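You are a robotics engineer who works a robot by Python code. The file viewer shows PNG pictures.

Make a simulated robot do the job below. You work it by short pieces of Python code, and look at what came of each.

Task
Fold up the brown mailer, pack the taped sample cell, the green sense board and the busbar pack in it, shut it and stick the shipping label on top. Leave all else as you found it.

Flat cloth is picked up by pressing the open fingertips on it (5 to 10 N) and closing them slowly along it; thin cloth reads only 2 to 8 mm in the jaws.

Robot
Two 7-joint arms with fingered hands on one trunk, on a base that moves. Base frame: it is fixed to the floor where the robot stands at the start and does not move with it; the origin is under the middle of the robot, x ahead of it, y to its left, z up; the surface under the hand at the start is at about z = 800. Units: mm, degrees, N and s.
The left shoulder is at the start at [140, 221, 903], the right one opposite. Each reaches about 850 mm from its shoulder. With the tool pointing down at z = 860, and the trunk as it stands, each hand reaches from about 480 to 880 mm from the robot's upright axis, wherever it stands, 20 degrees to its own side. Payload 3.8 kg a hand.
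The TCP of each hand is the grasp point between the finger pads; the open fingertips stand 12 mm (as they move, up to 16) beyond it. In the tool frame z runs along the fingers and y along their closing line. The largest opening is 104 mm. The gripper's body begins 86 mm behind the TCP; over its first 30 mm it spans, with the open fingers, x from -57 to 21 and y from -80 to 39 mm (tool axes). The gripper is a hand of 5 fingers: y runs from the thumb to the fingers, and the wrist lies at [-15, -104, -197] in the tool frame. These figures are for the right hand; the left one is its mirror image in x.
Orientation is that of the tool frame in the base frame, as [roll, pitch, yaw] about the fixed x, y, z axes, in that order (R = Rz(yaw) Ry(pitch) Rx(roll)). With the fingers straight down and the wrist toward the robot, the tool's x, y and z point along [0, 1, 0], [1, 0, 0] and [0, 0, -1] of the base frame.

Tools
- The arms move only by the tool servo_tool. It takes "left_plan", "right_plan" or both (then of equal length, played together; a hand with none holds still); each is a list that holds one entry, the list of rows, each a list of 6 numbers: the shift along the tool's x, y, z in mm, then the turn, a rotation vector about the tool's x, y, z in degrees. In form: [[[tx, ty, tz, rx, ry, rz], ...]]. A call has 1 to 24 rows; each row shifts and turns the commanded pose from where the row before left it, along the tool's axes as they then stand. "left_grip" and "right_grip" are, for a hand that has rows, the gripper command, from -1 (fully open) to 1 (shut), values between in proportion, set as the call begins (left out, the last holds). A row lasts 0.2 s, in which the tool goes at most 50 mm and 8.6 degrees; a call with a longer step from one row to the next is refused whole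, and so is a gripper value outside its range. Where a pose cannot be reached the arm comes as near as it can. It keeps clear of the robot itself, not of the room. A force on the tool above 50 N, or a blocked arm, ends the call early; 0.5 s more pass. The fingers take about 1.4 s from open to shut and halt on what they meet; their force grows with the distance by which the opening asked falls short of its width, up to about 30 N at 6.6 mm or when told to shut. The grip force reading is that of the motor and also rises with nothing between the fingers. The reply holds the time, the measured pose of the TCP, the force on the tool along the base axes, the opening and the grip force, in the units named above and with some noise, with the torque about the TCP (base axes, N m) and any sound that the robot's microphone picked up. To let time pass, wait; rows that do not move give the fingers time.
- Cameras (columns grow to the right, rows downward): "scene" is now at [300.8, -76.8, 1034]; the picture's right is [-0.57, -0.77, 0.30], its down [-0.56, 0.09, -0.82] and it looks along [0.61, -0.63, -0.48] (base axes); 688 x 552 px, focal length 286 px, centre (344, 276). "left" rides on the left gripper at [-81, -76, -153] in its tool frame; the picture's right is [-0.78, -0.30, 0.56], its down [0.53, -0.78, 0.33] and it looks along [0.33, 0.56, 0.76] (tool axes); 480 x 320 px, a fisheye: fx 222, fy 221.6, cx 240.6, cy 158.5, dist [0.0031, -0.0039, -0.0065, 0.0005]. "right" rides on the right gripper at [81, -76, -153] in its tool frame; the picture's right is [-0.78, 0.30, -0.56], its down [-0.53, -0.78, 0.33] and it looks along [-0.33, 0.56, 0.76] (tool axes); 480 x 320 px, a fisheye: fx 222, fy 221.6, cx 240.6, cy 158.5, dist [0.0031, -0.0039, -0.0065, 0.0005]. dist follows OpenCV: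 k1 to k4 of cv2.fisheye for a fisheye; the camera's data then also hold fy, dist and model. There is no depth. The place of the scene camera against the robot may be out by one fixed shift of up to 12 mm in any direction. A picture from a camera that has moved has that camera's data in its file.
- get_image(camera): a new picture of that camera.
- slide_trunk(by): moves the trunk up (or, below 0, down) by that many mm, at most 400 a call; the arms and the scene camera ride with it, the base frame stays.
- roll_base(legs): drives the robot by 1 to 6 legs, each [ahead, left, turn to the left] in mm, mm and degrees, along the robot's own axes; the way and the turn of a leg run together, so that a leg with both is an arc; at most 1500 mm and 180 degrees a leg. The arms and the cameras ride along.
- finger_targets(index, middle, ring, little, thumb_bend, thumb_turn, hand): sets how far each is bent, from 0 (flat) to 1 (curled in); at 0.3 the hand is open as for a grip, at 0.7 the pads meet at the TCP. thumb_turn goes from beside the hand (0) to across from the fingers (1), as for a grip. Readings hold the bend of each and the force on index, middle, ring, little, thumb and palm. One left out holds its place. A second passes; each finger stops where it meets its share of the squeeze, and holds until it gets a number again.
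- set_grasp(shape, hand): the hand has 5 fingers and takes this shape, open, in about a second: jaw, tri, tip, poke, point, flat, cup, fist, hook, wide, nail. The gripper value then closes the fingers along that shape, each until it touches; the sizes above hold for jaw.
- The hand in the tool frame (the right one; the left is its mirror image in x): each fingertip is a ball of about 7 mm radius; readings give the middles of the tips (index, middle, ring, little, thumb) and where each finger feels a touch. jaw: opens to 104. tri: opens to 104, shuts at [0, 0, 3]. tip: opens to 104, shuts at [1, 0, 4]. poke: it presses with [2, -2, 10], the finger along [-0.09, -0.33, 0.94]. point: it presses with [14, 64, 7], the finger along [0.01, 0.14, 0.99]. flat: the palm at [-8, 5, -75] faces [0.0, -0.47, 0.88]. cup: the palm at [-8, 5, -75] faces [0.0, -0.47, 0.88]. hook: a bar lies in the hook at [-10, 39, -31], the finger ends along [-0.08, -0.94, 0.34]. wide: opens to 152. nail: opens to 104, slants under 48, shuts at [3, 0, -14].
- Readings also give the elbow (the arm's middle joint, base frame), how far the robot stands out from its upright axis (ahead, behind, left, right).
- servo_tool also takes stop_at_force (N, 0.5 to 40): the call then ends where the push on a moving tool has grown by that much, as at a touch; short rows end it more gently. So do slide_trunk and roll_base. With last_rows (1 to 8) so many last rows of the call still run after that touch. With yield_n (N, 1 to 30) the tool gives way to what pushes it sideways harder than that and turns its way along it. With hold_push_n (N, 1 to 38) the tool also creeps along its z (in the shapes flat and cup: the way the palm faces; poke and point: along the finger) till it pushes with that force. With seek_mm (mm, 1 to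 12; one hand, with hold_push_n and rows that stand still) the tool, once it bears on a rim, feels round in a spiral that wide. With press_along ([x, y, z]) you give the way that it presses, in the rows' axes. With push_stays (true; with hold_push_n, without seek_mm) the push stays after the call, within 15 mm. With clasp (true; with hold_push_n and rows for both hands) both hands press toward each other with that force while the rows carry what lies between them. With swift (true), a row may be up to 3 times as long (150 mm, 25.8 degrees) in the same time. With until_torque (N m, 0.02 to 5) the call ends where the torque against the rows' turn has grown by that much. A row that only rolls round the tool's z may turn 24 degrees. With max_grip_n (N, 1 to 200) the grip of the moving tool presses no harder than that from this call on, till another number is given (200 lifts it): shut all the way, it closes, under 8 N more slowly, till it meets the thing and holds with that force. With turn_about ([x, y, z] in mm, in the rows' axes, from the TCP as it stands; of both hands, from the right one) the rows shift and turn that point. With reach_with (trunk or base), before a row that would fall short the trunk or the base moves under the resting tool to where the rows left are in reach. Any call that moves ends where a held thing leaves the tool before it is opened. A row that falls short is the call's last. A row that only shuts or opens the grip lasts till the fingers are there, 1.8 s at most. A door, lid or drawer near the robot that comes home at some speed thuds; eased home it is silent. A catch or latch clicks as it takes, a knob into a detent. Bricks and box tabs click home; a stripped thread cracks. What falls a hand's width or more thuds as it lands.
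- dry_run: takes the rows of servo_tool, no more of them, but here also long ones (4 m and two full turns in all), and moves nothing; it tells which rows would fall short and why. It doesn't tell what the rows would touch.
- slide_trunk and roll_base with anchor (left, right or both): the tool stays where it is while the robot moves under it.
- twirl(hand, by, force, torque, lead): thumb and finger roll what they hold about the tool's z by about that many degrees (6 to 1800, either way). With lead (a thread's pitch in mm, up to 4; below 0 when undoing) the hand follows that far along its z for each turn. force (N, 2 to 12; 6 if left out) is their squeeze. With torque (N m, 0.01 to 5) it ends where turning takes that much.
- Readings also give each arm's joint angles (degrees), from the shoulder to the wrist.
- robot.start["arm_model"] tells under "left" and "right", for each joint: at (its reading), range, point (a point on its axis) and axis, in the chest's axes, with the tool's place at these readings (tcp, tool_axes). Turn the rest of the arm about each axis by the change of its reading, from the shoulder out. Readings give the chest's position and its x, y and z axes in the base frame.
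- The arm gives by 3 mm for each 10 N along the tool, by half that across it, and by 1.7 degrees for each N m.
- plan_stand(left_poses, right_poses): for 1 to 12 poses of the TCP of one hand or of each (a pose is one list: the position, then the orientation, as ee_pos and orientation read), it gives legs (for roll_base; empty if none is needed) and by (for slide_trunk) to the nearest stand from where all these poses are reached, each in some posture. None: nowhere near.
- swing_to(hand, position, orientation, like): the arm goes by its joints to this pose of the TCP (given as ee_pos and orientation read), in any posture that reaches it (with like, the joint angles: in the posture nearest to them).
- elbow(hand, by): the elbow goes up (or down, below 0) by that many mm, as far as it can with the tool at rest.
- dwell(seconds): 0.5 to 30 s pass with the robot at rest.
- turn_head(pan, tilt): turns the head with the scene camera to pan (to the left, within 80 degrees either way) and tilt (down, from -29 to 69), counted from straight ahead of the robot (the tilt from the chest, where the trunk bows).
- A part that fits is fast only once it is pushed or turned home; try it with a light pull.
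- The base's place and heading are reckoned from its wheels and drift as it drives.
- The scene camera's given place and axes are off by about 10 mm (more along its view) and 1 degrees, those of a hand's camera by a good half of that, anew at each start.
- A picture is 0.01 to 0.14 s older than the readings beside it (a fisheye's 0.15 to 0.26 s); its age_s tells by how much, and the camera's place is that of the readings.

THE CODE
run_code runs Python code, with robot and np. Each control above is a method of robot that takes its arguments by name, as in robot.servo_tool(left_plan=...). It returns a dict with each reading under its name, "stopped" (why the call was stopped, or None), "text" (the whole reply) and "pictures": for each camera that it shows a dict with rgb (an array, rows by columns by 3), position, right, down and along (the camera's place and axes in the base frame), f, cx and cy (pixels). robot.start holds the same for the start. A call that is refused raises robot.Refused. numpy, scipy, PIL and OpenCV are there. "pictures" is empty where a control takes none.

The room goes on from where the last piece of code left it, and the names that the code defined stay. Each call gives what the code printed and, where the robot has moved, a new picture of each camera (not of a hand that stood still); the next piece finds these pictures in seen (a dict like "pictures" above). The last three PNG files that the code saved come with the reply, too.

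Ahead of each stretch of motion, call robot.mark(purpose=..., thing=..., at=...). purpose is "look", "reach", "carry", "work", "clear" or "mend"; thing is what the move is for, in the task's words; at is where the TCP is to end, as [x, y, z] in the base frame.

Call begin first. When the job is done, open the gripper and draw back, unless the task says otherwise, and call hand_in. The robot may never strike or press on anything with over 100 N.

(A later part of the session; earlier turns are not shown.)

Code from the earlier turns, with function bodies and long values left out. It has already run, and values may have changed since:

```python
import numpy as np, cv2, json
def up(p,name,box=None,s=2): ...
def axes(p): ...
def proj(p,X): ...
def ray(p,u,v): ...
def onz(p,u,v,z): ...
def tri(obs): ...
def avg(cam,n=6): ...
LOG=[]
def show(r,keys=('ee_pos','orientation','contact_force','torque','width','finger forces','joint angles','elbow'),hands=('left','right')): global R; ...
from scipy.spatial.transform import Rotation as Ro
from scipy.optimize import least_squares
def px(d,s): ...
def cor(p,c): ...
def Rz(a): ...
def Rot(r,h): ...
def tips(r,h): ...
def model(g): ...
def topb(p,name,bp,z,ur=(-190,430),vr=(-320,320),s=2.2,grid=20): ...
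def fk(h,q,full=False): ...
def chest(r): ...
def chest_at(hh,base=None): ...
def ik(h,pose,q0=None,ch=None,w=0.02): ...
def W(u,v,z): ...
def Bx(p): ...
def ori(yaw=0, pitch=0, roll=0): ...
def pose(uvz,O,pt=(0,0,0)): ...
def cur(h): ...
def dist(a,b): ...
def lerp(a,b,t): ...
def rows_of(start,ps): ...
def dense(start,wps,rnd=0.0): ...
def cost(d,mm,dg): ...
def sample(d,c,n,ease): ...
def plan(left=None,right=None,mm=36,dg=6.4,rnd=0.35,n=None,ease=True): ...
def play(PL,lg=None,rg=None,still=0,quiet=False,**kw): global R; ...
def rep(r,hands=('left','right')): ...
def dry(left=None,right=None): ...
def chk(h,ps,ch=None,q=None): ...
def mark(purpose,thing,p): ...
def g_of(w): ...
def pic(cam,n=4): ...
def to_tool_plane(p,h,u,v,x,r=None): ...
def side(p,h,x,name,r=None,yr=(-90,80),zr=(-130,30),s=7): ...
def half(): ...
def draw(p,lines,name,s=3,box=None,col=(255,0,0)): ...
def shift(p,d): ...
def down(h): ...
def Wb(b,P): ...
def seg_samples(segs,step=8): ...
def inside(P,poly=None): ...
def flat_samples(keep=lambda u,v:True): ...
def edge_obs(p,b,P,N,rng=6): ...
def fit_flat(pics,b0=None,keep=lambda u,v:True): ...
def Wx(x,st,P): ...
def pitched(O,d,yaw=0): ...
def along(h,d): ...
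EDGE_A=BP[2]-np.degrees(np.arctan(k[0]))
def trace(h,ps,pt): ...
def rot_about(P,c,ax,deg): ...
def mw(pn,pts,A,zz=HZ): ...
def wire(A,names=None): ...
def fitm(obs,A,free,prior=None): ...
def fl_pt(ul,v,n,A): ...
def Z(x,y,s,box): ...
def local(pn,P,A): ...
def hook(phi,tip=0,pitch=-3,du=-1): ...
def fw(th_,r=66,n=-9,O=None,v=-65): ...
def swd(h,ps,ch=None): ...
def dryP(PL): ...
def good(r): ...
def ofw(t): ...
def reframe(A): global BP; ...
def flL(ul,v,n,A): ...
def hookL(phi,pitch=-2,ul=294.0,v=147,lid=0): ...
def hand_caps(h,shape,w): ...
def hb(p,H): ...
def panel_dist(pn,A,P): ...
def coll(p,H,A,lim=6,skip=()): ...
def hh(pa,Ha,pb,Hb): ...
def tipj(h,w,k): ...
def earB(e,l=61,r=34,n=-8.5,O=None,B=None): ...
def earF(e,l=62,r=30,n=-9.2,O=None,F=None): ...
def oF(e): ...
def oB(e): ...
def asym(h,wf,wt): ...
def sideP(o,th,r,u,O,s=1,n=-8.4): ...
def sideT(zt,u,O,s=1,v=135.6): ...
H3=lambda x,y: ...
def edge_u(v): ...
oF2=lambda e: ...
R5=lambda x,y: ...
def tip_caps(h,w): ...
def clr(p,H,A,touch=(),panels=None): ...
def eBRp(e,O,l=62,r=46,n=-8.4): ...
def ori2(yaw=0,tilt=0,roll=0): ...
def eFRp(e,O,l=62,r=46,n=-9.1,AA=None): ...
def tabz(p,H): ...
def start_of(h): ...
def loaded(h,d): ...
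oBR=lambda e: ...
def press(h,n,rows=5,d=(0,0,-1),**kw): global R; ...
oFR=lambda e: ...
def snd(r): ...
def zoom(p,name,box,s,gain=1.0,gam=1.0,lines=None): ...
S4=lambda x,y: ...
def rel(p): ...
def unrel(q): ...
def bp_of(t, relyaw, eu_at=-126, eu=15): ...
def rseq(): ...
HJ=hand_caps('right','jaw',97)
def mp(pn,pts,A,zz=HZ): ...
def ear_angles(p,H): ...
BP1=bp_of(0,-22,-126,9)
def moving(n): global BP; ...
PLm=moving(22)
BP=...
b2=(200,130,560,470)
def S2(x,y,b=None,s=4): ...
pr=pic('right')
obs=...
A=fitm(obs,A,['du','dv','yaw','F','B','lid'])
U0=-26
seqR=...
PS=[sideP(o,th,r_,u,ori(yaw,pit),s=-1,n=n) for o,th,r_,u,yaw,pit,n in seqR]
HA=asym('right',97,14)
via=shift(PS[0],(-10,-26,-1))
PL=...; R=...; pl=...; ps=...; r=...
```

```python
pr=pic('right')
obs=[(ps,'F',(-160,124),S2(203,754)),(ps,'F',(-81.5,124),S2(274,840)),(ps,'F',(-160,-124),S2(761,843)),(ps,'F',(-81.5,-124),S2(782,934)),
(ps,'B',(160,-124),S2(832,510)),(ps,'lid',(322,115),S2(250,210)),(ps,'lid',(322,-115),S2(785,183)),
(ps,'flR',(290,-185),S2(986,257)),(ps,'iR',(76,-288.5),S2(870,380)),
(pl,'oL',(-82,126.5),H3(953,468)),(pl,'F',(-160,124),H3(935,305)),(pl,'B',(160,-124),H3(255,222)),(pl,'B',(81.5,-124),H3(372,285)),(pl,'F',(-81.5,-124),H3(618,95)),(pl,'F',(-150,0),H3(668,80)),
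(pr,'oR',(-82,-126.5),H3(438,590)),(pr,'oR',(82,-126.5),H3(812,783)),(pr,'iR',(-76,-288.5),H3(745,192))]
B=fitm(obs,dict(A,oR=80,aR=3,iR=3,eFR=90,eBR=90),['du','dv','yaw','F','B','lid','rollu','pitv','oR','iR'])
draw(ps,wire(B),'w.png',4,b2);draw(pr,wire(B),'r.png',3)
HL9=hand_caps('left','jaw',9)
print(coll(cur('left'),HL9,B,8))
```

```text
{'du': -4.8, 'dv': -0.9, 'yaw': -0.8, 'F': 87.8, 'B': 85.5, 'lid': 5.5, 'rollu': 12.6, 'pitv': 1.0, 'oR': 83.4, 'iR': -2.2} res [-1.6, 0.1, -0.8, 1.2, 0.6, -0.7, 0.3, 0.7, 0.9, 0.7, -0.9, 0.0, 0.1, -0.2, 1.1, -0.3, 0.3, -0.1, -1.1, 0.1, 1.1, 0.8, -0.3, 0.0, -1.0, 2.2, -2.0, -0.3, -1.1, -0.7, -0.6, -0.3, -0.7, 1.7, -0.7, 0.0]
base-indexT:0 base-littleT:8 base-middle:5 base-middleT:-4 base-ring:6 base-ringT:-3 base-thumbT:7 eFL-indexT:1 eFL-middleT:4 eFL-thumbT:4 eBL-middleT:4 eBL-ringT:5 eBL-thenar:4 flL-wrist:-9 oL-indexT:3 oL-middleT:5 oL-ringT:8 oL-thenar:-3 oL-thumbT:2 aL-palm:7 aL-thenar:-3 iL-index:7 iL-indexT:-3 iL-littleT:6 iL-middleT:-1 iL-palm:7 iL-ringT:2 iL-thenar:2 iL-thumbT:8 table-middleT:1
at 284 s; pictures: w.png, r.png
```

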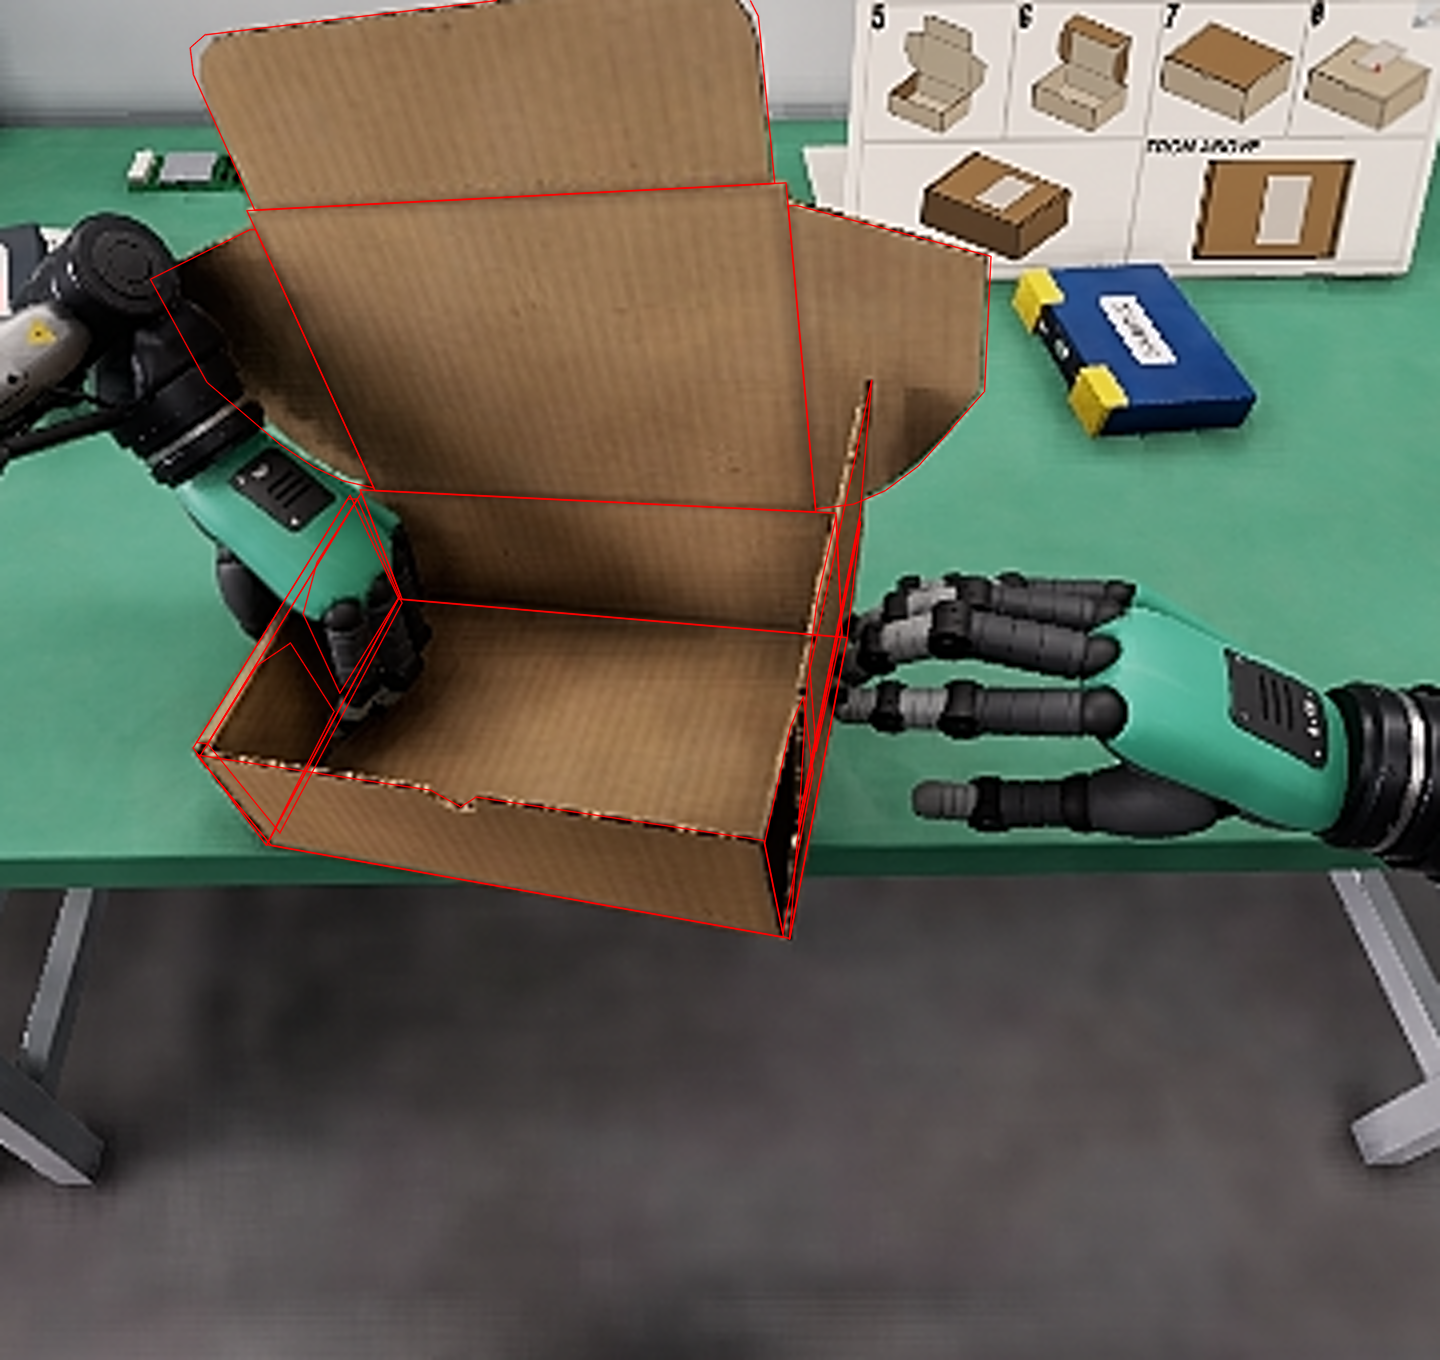

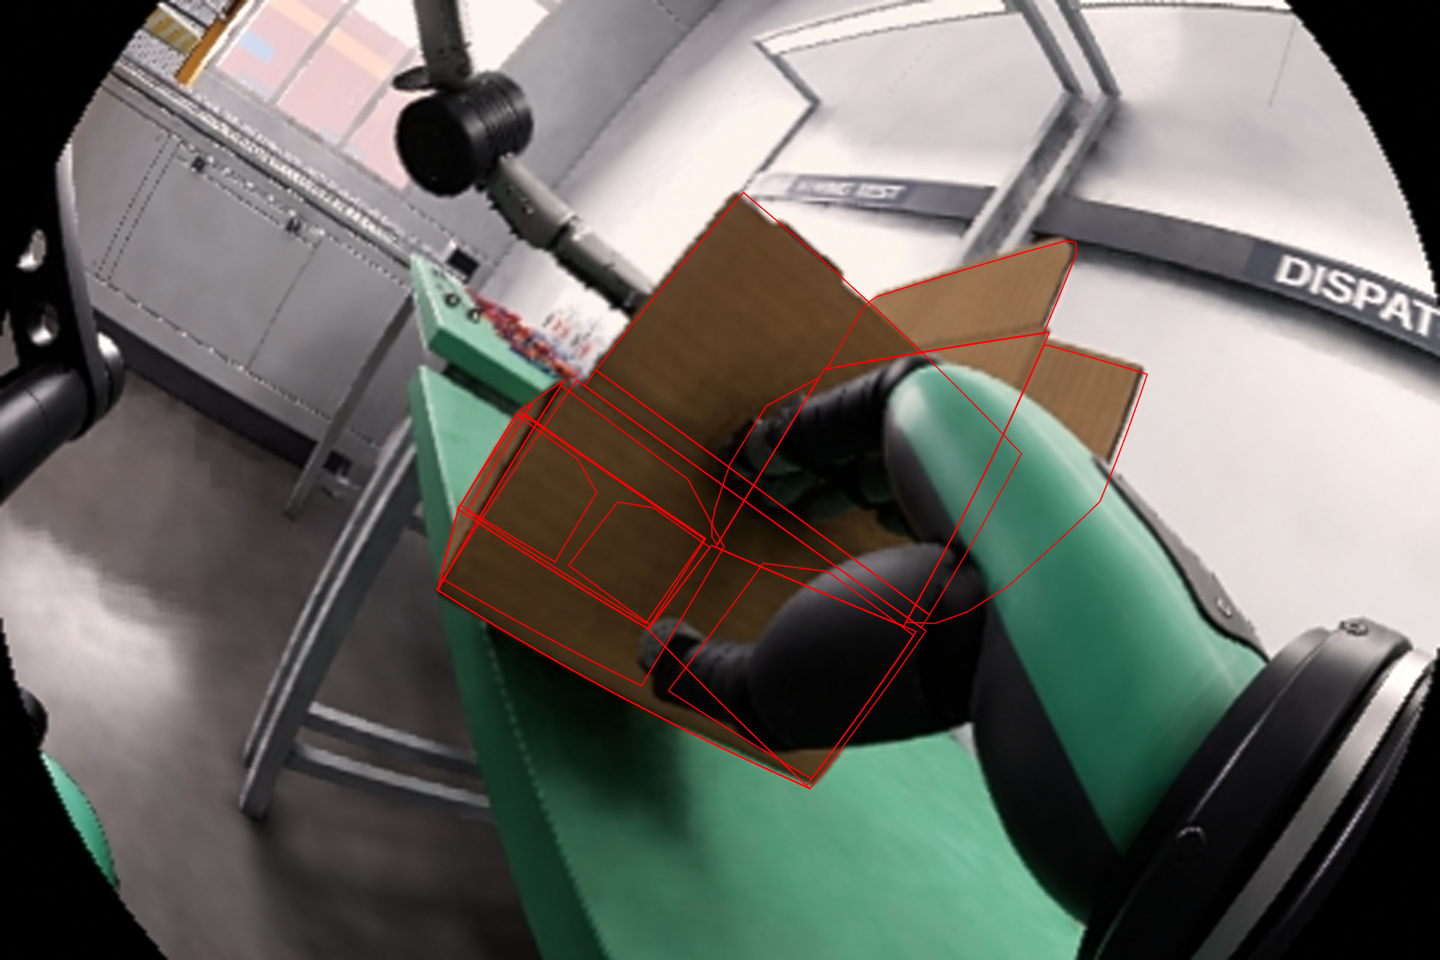

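```python
c=cur('left');tp=tips(R,'left');piv_t=c[1].T@(tp[1]-c[0]);print(piv_t)
def angs(O):
    f=lambda x:Ro.from_matrix(ori(*x)@O.T).as_rotvec();return least_squares(f,[-90,0,0]).x
a0=angs(c[1]);print(a0)
for pit,rl in[(-7,0),(-9,0),(-9,-3)]:
    O=ori(a0[0],pit,rl);p=(tp[1]-O@piv_t+[0,0,-2],O)
    print(pit,rl,coll(p,HL9,dict(A,lid=11,B=90,oR=90),8));chk('left',[p])
```

```text
[11.5 11.1  0.5]
[-99.87   4.3  -10.6 ]
-7 0 base-index:7 base-indexT:-3 base-middle:6 base-middleT:-3 base-ringT:1 base-thumbT:7 eFL-index:7 eFL-indexT:-2 eFL-middleT:2 eFL-thumbT:6 eBL-middleT:3 eBL-ringT:5 flL-wrist:3 oL-indexT:1 oL-middleT:4 oL-ringT:7 oL-thenar:2 oL-thumbT:4 aL-palm:7 aL-thenar:2 iL-index:4 iL-indexT:-5 iL-littleT:6 iL-middle:7 iL-middleT:-2 iL-palm:7 iL-ringT:1 iL-thenar:7 table-middleT:-1
left err 0.0 [ 47.  34. -50.  84. -99.  87.  99.] elb [-299.  290.  227.] wr [ 19. 203. 221.]
-9 0 base-index:6 base-indexT:-3 base-middle:6 base-middleT:-3 base-ringT:1 base-thumbT:8 eFL-index:8 eFL-indexT:-2 eFL-middleT:2 eFL-thenar:8 eFL-thumbT:6 eBL-middleT:2 eBL-ringT:5 flL-wrist:3 oL-indexT:1 oL-middleT:4 oL-ringT:7 oL-thenar:-0 oL-thumbT:4 aL-thenar:-0 iL-index:4 iL-indexT:-5 iL-littleT:6 iL-middle:7 iL-middleT:-2 iL-ringT:1 iL-thenar:5 table-middleT:-1
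left err 0.0 [  47.   34.  -51.   85. -101.   87.  101.] elb [-298.  290.  228.] wr [ 17. 196. 224.]
-9 -3 base-index:7 base-indexT:-2 base-middle:6 base-middleT:-3 base-ringT:1 eFL-index:8 eFL-indexT:-2 eFL-middleT:2 eFL-thumbT:6 eBL-middleT:2 eBL-ringT:5 flL-wrist:-8 oL-indexT:1 oL-middleT:4 oL-ringT:7 oL-thenar:-1 oL-thumbT:4 aL-thenar:-1 iL-index:4 iL-indexT:-5 iL-littleT:6 iL-middle:7 iL-middleT:-2 iL-ringT:1 iL-thenar:5 table-middleT:-1
left err 0.0 [  49.   32.  -52.   82. -100.   90.  101.] elb [-288.  284.  230.] wr [ 28. 194. 223.]
at 284 s; pictures: none, as the robot has not moved
```

```python
O=ori(a0[0]+1,-9,2);c=cur('left')
path=[]
for t in np.linspace(0,1,10)[1:]:
    s=t*t*(3-2*t)*0.5+0.5*t;Ot=lerp(c,(c[0],O),s)[1];path.append((tp[1]-Ot@piv_t+Rz(BP[2])@np.array([0,-2.5*s,0]),Ot))
mark('mend','brown mailer',path[-1])
r=play(dict(left=path),still=1,hold_push_n=16,push_stays=True,press_along=[float(v) for v in lerp(c,(c[0],O),0.8)[1].T@[0,0,-1]]);rep(r,['right']);snd(r)
ps=pic('scene');pl=pic('left');pr=pic('right');B=dict(A,oR=90,aR=6,iR=6,eFR=90,eBR=90);draw(ps,wire(B),'w.png',4,b2);draw(pl,wire(B),'l.png',3);draw(pr,wire(B),'r.png',3)
```

```text
left err [1.9 0.8]; 
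t 286.2 stopped: None
left uvz [-10.8 123.3  15.7] F [ 0.7  4.4 17.7] T [-0.1, 0.38, 0.07] w 9.3 ff [30.2, 3.1, 1.1, 0.1, 28.8, 0.0] q [47, 36, -51, 87, -100, 85, 102] elb [-302.  294.  230.]
   index [-17.4 112.8  11.9] mid [ -1.1 110.7  13.7] thumb [-10.2 130.5  14.5]
  * left_still pressing with 16
  * left_touch [[-8.7, 9.9, 7.6], [10.3, 6.7, 2.2], [25.8, 2.7, 0.5], None, [-0.6, -2.8, 2.6]]
  * right_touch [None, [-11.9, 56.2, 11.7], None, None, None]
  * left joints allow a turn about the tool's z of [300.0, -80.0]
  * stops so far 1, the hardest at 56 N

t 286.2 stopped: None
right uvz [ -25.4 -158.7  107.6] F [ 0.1 -1.3  0.4] T [0.04, 0.0, -0.01] w 51.1 ff [0.1, 1.1, 0.0, 0.0, 0.0, 0.0] q [-12, 37, 2, 111, 122, -63, -88] elb [-312. -510.  172.]
   index [ -32.2 -121.1  146.6] mid [ -14.6 -121.   147.4] thumb [ -30.2 -163.6   95.8]
  * left_still pressing with 16
  * left_touch [[-8.7, 9.9, 7.6], [10.3, 6.7, 2.2], [25.8, 2.7, 0.5], None, [-0.6, -2.8, 2.6]]
  * right_touch [None, [-11.9, 56.2, 11.7], None, None, None]
  * left joints allow a turn about the tool's z of [300.0, -80.0]
  * stops so far 1, the hardest at 56 N
SOUND: []
at 286 s; pictures: scene, left, w.png, l.png, r.png
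```

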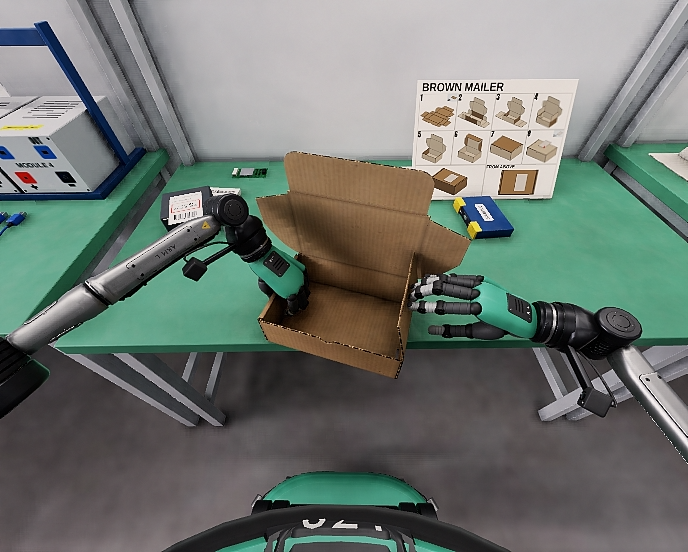

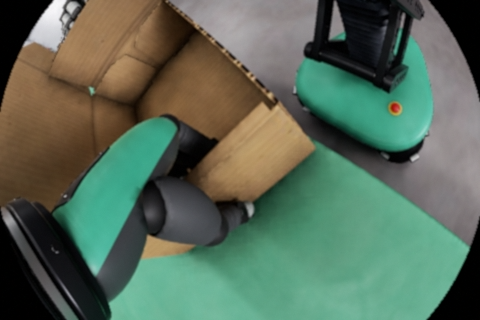

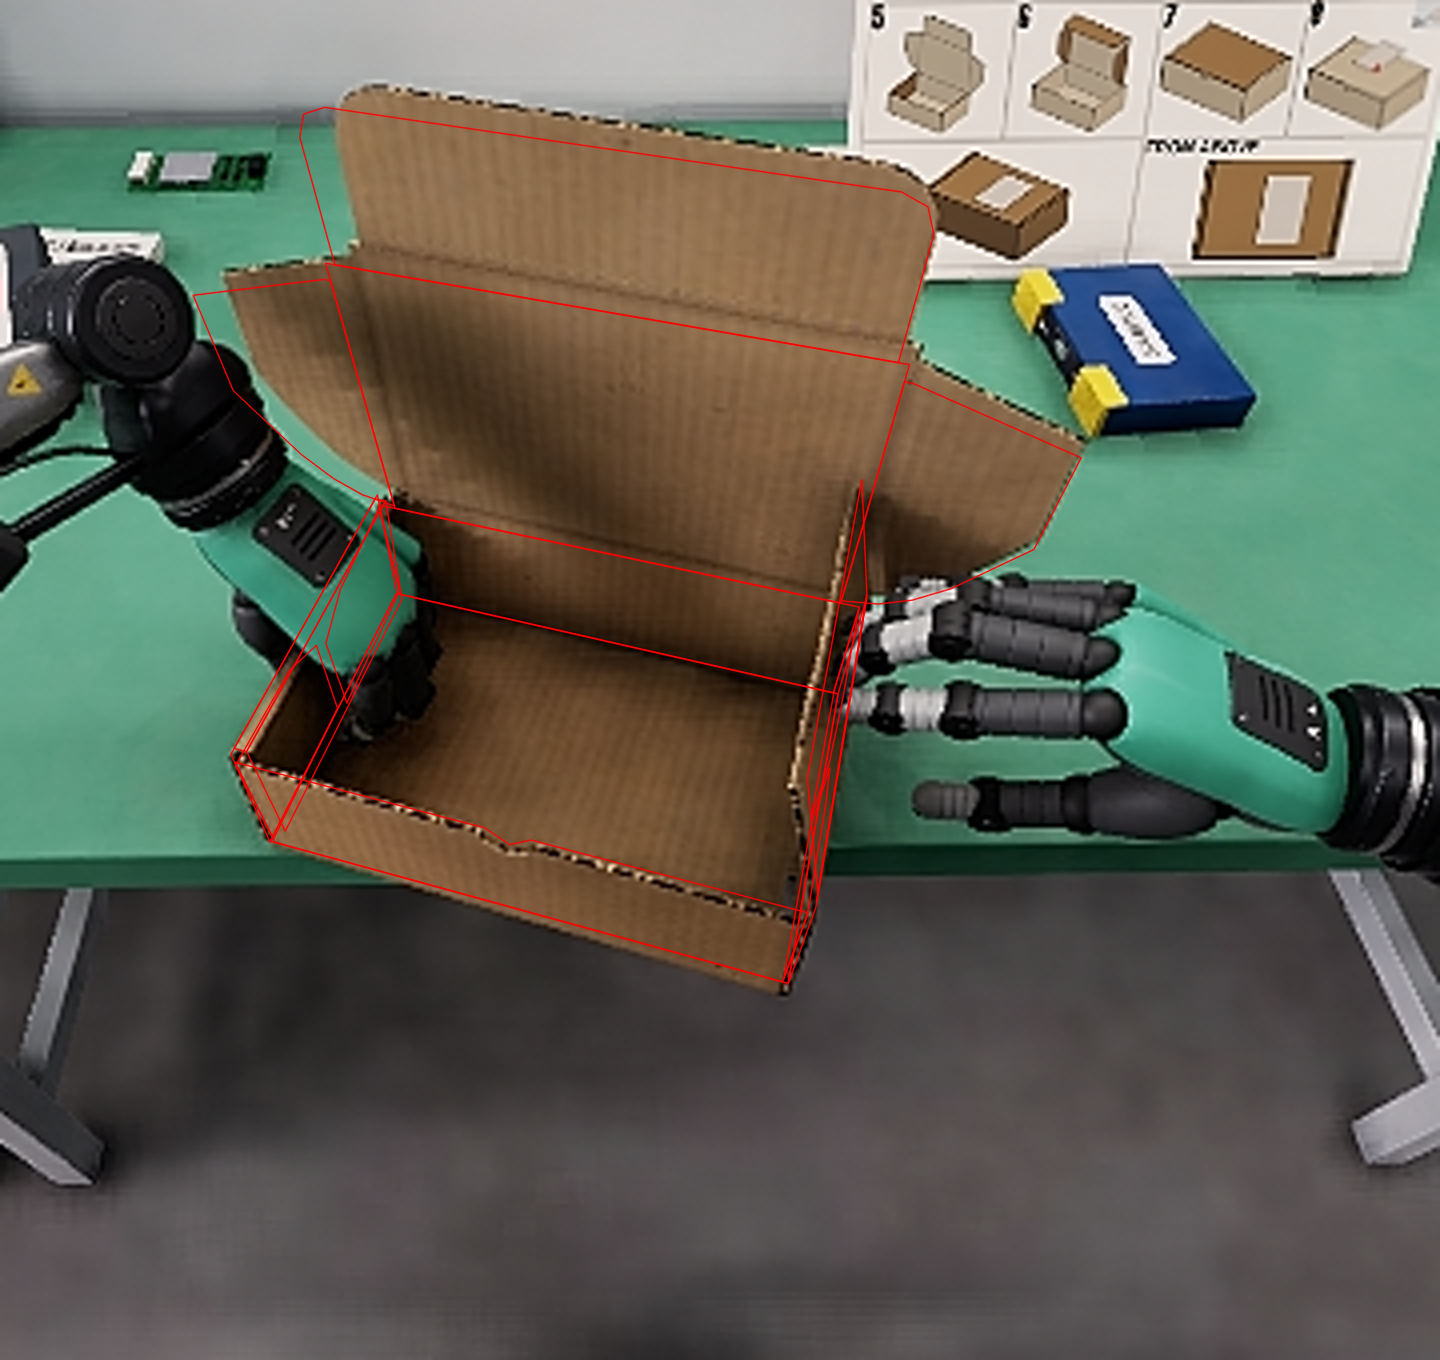

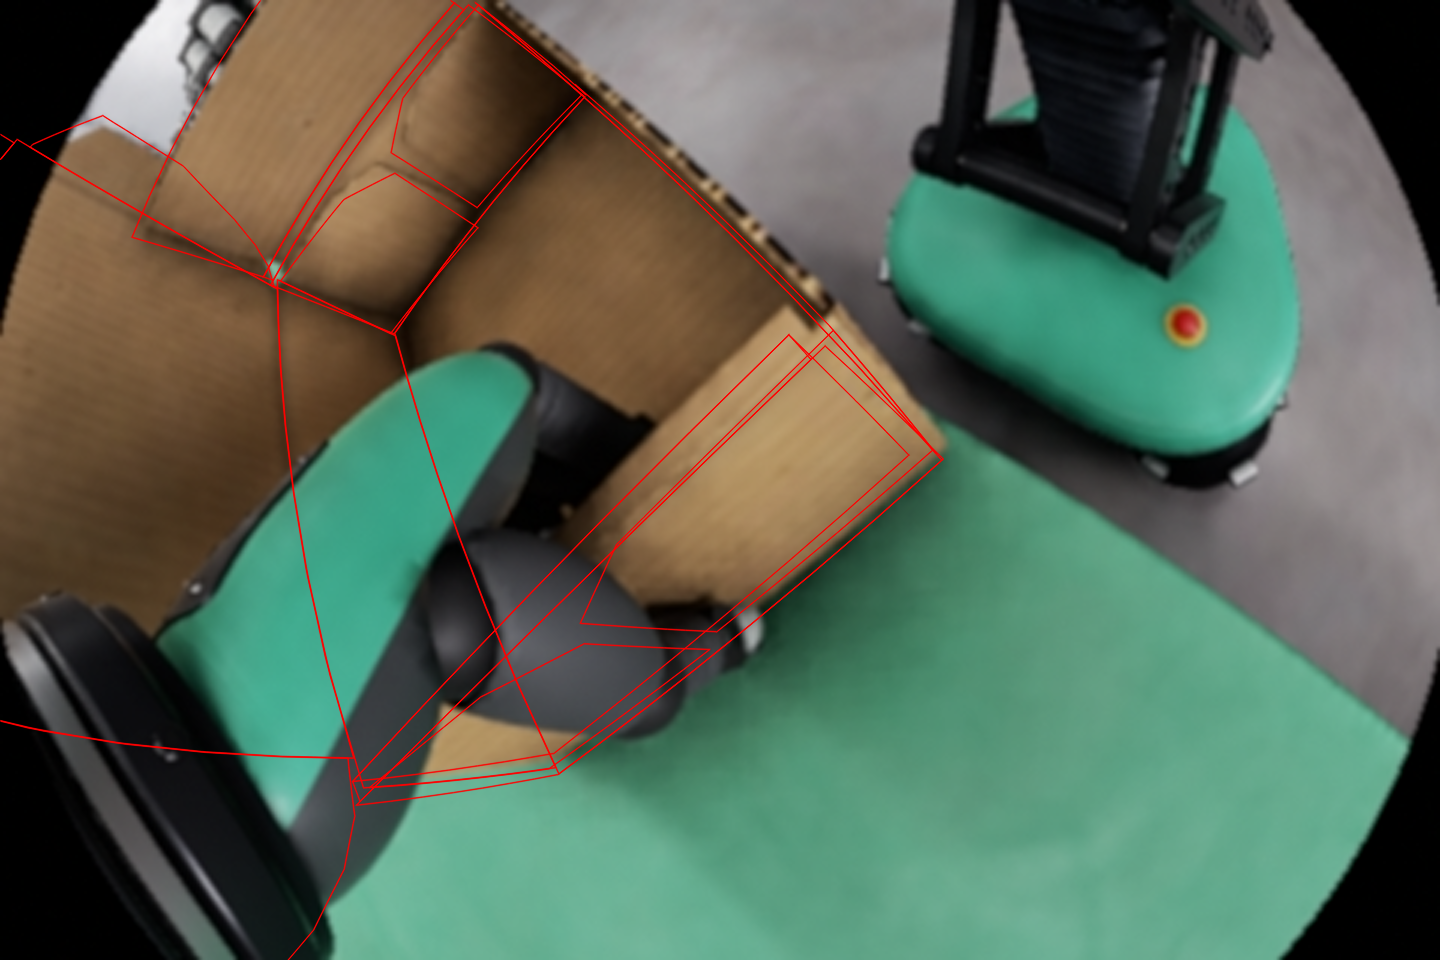

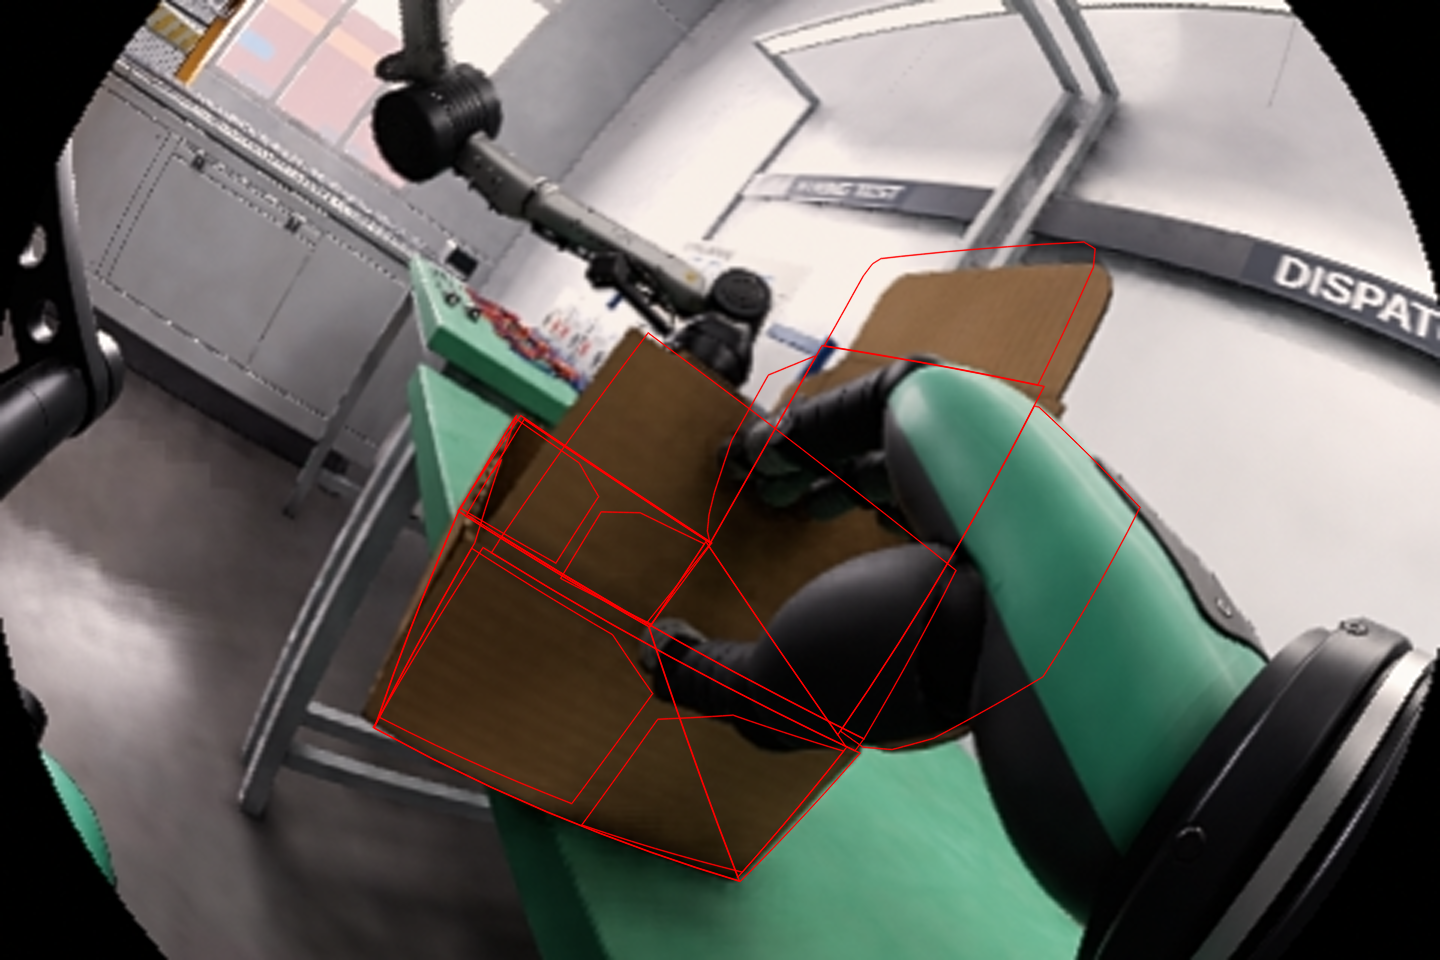

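```python
obs=[(ps,'F',(-160,124),S2(238,763)),(ps,'F',(-81.5,124),S2(273,839)),(ps,'F',(-160,-124),S2(800,920)),(ps,'F',(-81.5,-124),S2(778,991)),
(ps,'lid',(322,115),S2(349,243)),(ps,'lid',(322,-115),S2(919,345)),(ps,'flL',(290,185),S2(223,273)),
(ps,'flR',(290,-185),S2(1086,441)),(ps,'iR',(-76,-288.5),S2(793,787)),(ps,'iR',(76,-288.5),S2(855,492)),(ps,'B',(160,124),S2(388,497)),
(pl,'oL',(-82,126.5),H3(946,443)),(pl,'F',(-160,124),H3(828,305)),(pl,'B',(160,-124),H3(279,280)),(pl,'B',(81.5,-124),H3(402,315)),(pl,'F',(-81.5,-124),H3(592,88)),(pl,'eBR',(142,-201),H3(385,163)),
(pr,'oR',(-82,-126.5),H3(368,718)),(pr,'oR',(82,-126.5),H3(738,875)),(pr,'iR',(-76,-288.5),H3(635,326)),(pr,'oR',(-82,-206),H3(472,540))]
A=fitm(obs,dict(A,oR=90,aR=7,iR=7,eFR=90,eBR=90),['du','dv','yaw','F','B','lid','oR','iR']);reframe(A)
draw(ps,wire(A),'w.png',4,b2);zoom(pl,'l.png',(40,0,240,140),7,1.5,0.8);rep(R,['right'])
print([ (v,round(edge_u(v))) for v in(126,0,-126)])
```

```text
{'du': -3.6, 'dv': -2.5, 'yaw': -0.5, 'F': 88.3, 'B': 89.1, 'lid': 4.4, 'oR': 91.0, 'iR': 6.9} res [-0.4, 0.7, 0.7, 2.1, 2.6, 0.6, 1.6, 0.4, -0.6, -0.4, 0.7, -0.7, -2.5, 1.0, 1.1, -0.2, 0.3, 0.1, -0.1, -1.3, -0.3, 0.8, -0.2, 1.4, 0.5, 1.9, -1.2, -0.6, -1.2, 3.5, -0.4, 0.9, -0.5, 0.7, -2.8, 1.7, -1.6, 2.9, -0.7, -0.0, -1.0, -0.3]

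t 286.2 stopped: None
right uvz [ -20.4 -156.4  107.6] F [ 0.1 -1.3  0.4] T [0.04, 0.0, -0.01] w 51.1 ff [0.1, 1.1, 0.0, 0.0, 0.0, 0.0] q [-12, 37, 2, 111, 122, -63, -88] elb [-304. -510.  172.]
   index [ -27.5 -118.9  146.6] mid [  -9.9 -118.6  147.4] thumb [ -25.1 -161.3   95.8]
  * left_still pressing with 16
  * left_touch [[-8.7, 9.9, 7.6], [10.3, 6.7, 2.2], [25.8, 2.7, 0.5], None, [-0.6, -2.8, 2.6]]
  * right_touch [None, [-11.9, 56.2, 11.7], None, None, None]
  * left joints allow a turn about the tool's z of [300.0, -80.0]
  * stops so far 1, the hardest at 56 N
[(126, -87), (0, -48), (-126, -8)]
at 286 s; pictures: w.png, l.png
```

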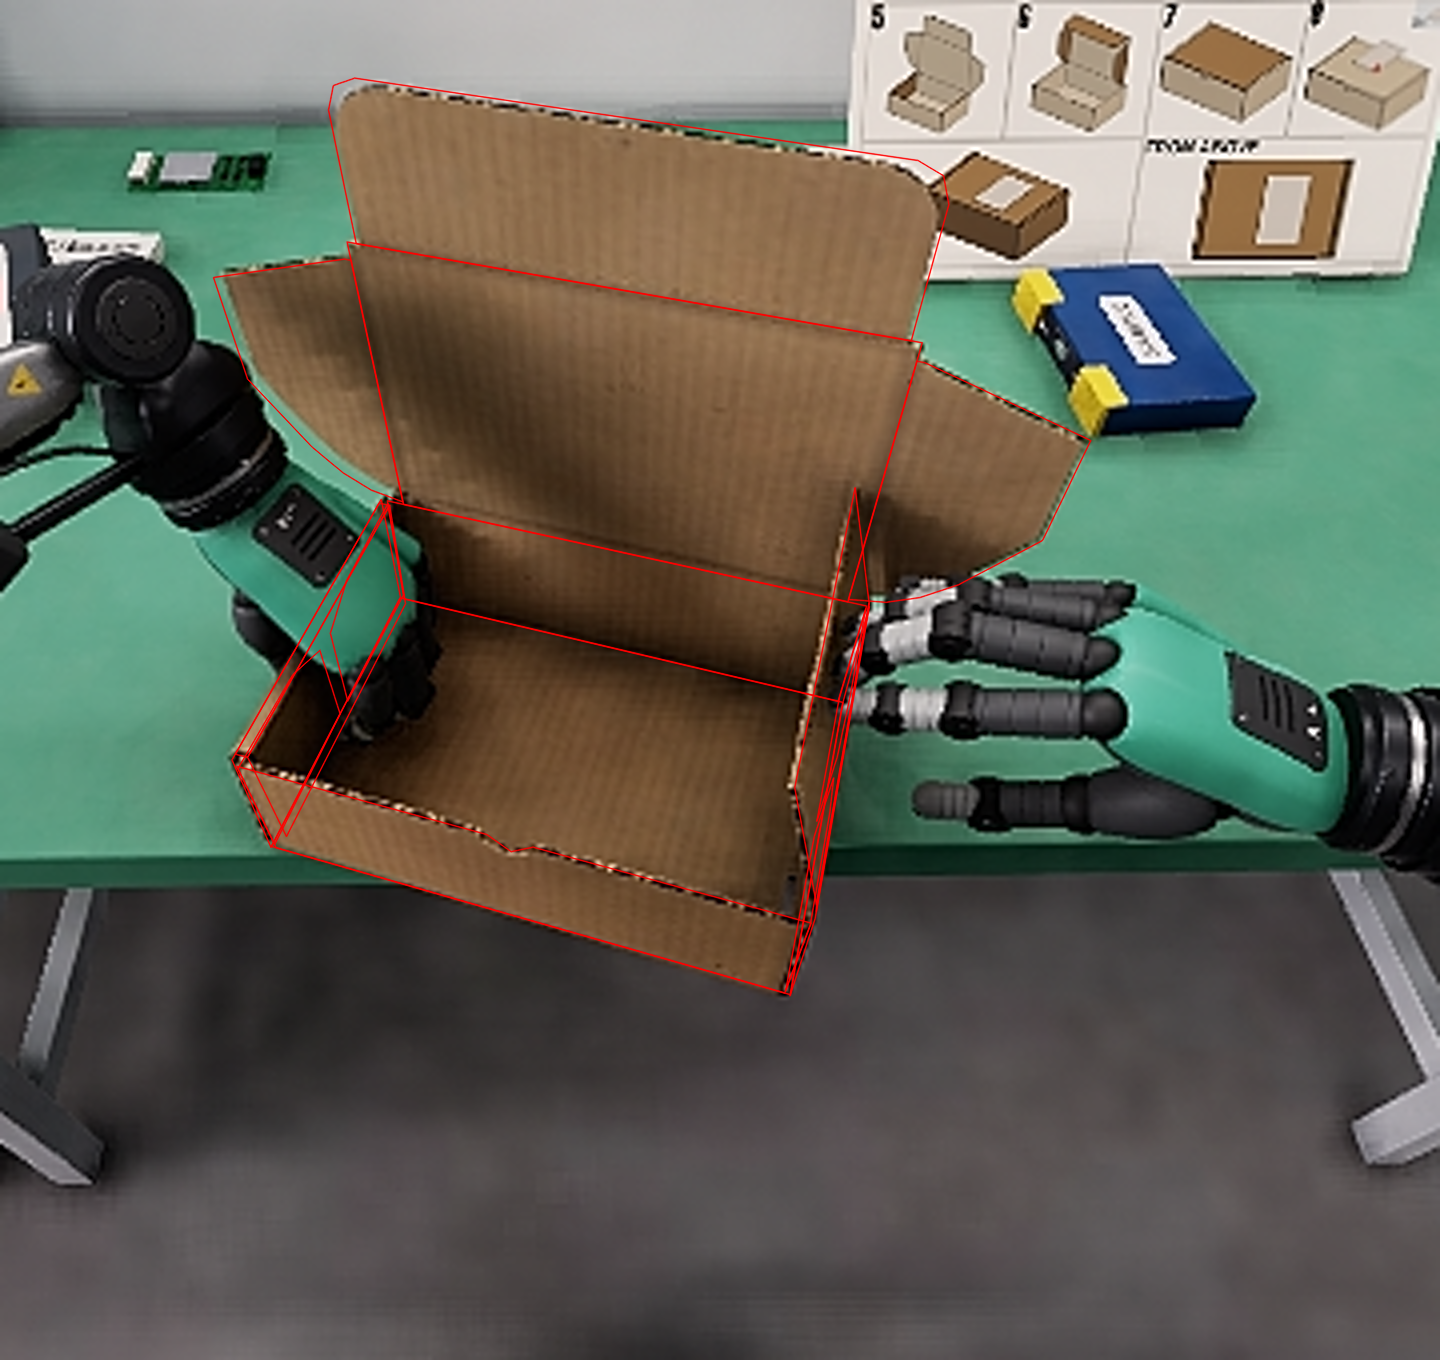

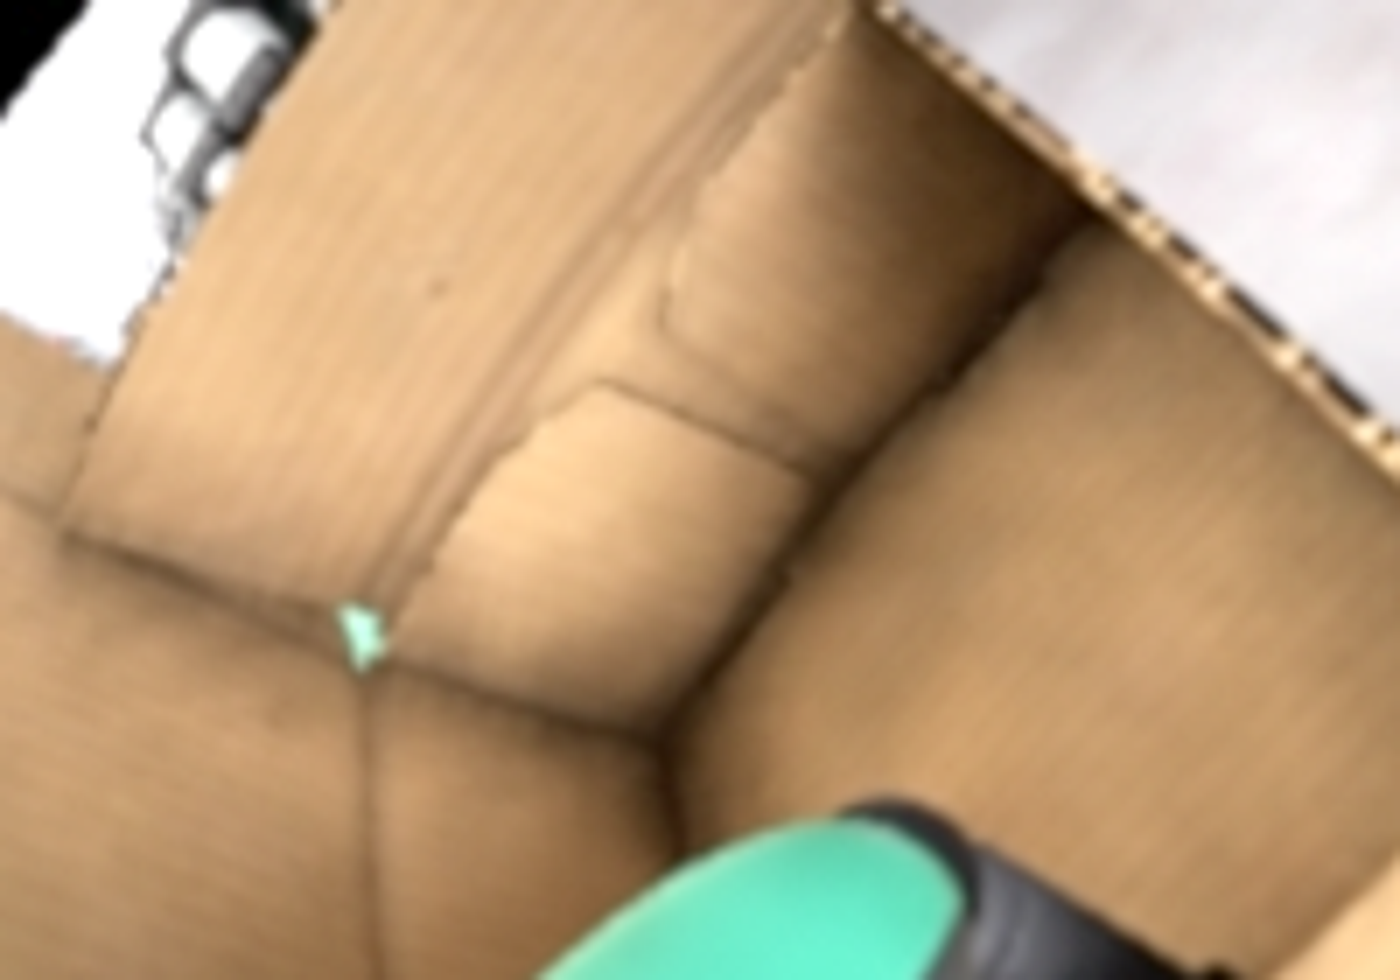

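```python
c=cur('right');tp=tips(R,'right');TTR=c[1].T@(tp[4]-c[0]);print(TTR)
def sideTR(zt,u,O,v=136.4): return pose((u,-v,zt),O,TTR)
wp=[sideP(91,30,57,-21,ori(90,50),s=-1)]+[sideTR(zt,-26,ori(90,pit)) for zt,pit in[(71,50),(65,35),(61,24),(57,12),(53,0)]]
for p in wp: print(Bx(p[0]).round(),coll(p,HA,A,12,skip=('iR','aR')))
PL=plan(right=wp,mm=11,dg=3.8,rnd=0.3)
if dryP(PL):
    mark('work','brown mailer',wp[-1])
    r=play(PL);rep(r,['left']);snd(r)
    ps=pic('scene');pl=pic('left');B=dict(A,aR=64,iR=64);draw(ps,wire(B),'w.png',4,b2);draw(pl,wire(B),'l.png',3)
```

```text
[  4.8 -12.2   3.8]
[ -21. -140.  100.] 
[ -21. -131.   83.] eFR-thumbT:6 oR-thumbT:4
[ -21. -129.   75.] eFR-thumbT:6 oR-thumbT:5
[ -21. -127.   69.] eFR-thumbT:6 oR-thumbT:5
[ -21. -125.   63.] eFR-thumbT:6 oR-thumbT:5
[ -21. -124.   57.] eFR-thumbT:6 oR-thumbT:4
17 rows; every row is in reach
right shoulder-wrist 355 410; 
right err [1.3 0.4]; 
t 290.1 stopped: None
right uvz [ -21.3 -123.3   57.8] F [-0.1  0.2  3.2] T [0.15, -0.08, -0.01] w 51.7 ff [2.7, 0.1, 0.1, 0.0, 0.0, 0.0] q [20, 48, -32, 122, 67, -69, -30] elb [-184. -499.  209.]
   index [-27.6 -69.3  53.9] mid [ -9.7 -67.7  54.6] thumb [ -26.2 -135.5   54. ]
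  * left_still pressing with 16
  * left_touch [[-7.8, 9.4, 6.2], [10.0, 5.8, 1.5], [26.0, 2.6, -0.7], None, [0.4, -2.9, 2.0]]
  * right_touch [[5.8, 50.9, 9.1], None, None, None, None]
  * right joints allow a turn about the tool's z of [130.0, -180.0]
  * stops so far 1, the hardest at 56 N

t 290.1 stopped: None
left uvz [ -8.4 125.7  15.7] F [ 0.8  3.2 17. ] T [-0.02, 0.37, 0.06] w 9.2 ff [30.6, 3.3, 1.6, 0.1, 28.2, 0.0] q [47, 35, -51, 87, -100, 85, 102] elb [-301.  294.  230.]
   index [-14.9 115.2  11.9] mid [  0.8 113.9  11.9] thumb [ -7.9 132.9  14.5]
  * left_still pressing with 16
  * left_touch [[-7.8, 9.4, 6.2], [10.0, 5.8, 1.5], [26.0, 2.6, -0.7], None, [0.4, -2.9, 2.0]]
  * right_touch [[5.8, 50.9, 9.1], None, None, None, None]
  * right joints allow a turn about the tool's z of [130.0, -180.0]
  * stops so far 1, the hardest at 56 N
SOUND: []
at 290 s; pictures: scene, right, w.png, l.png
```

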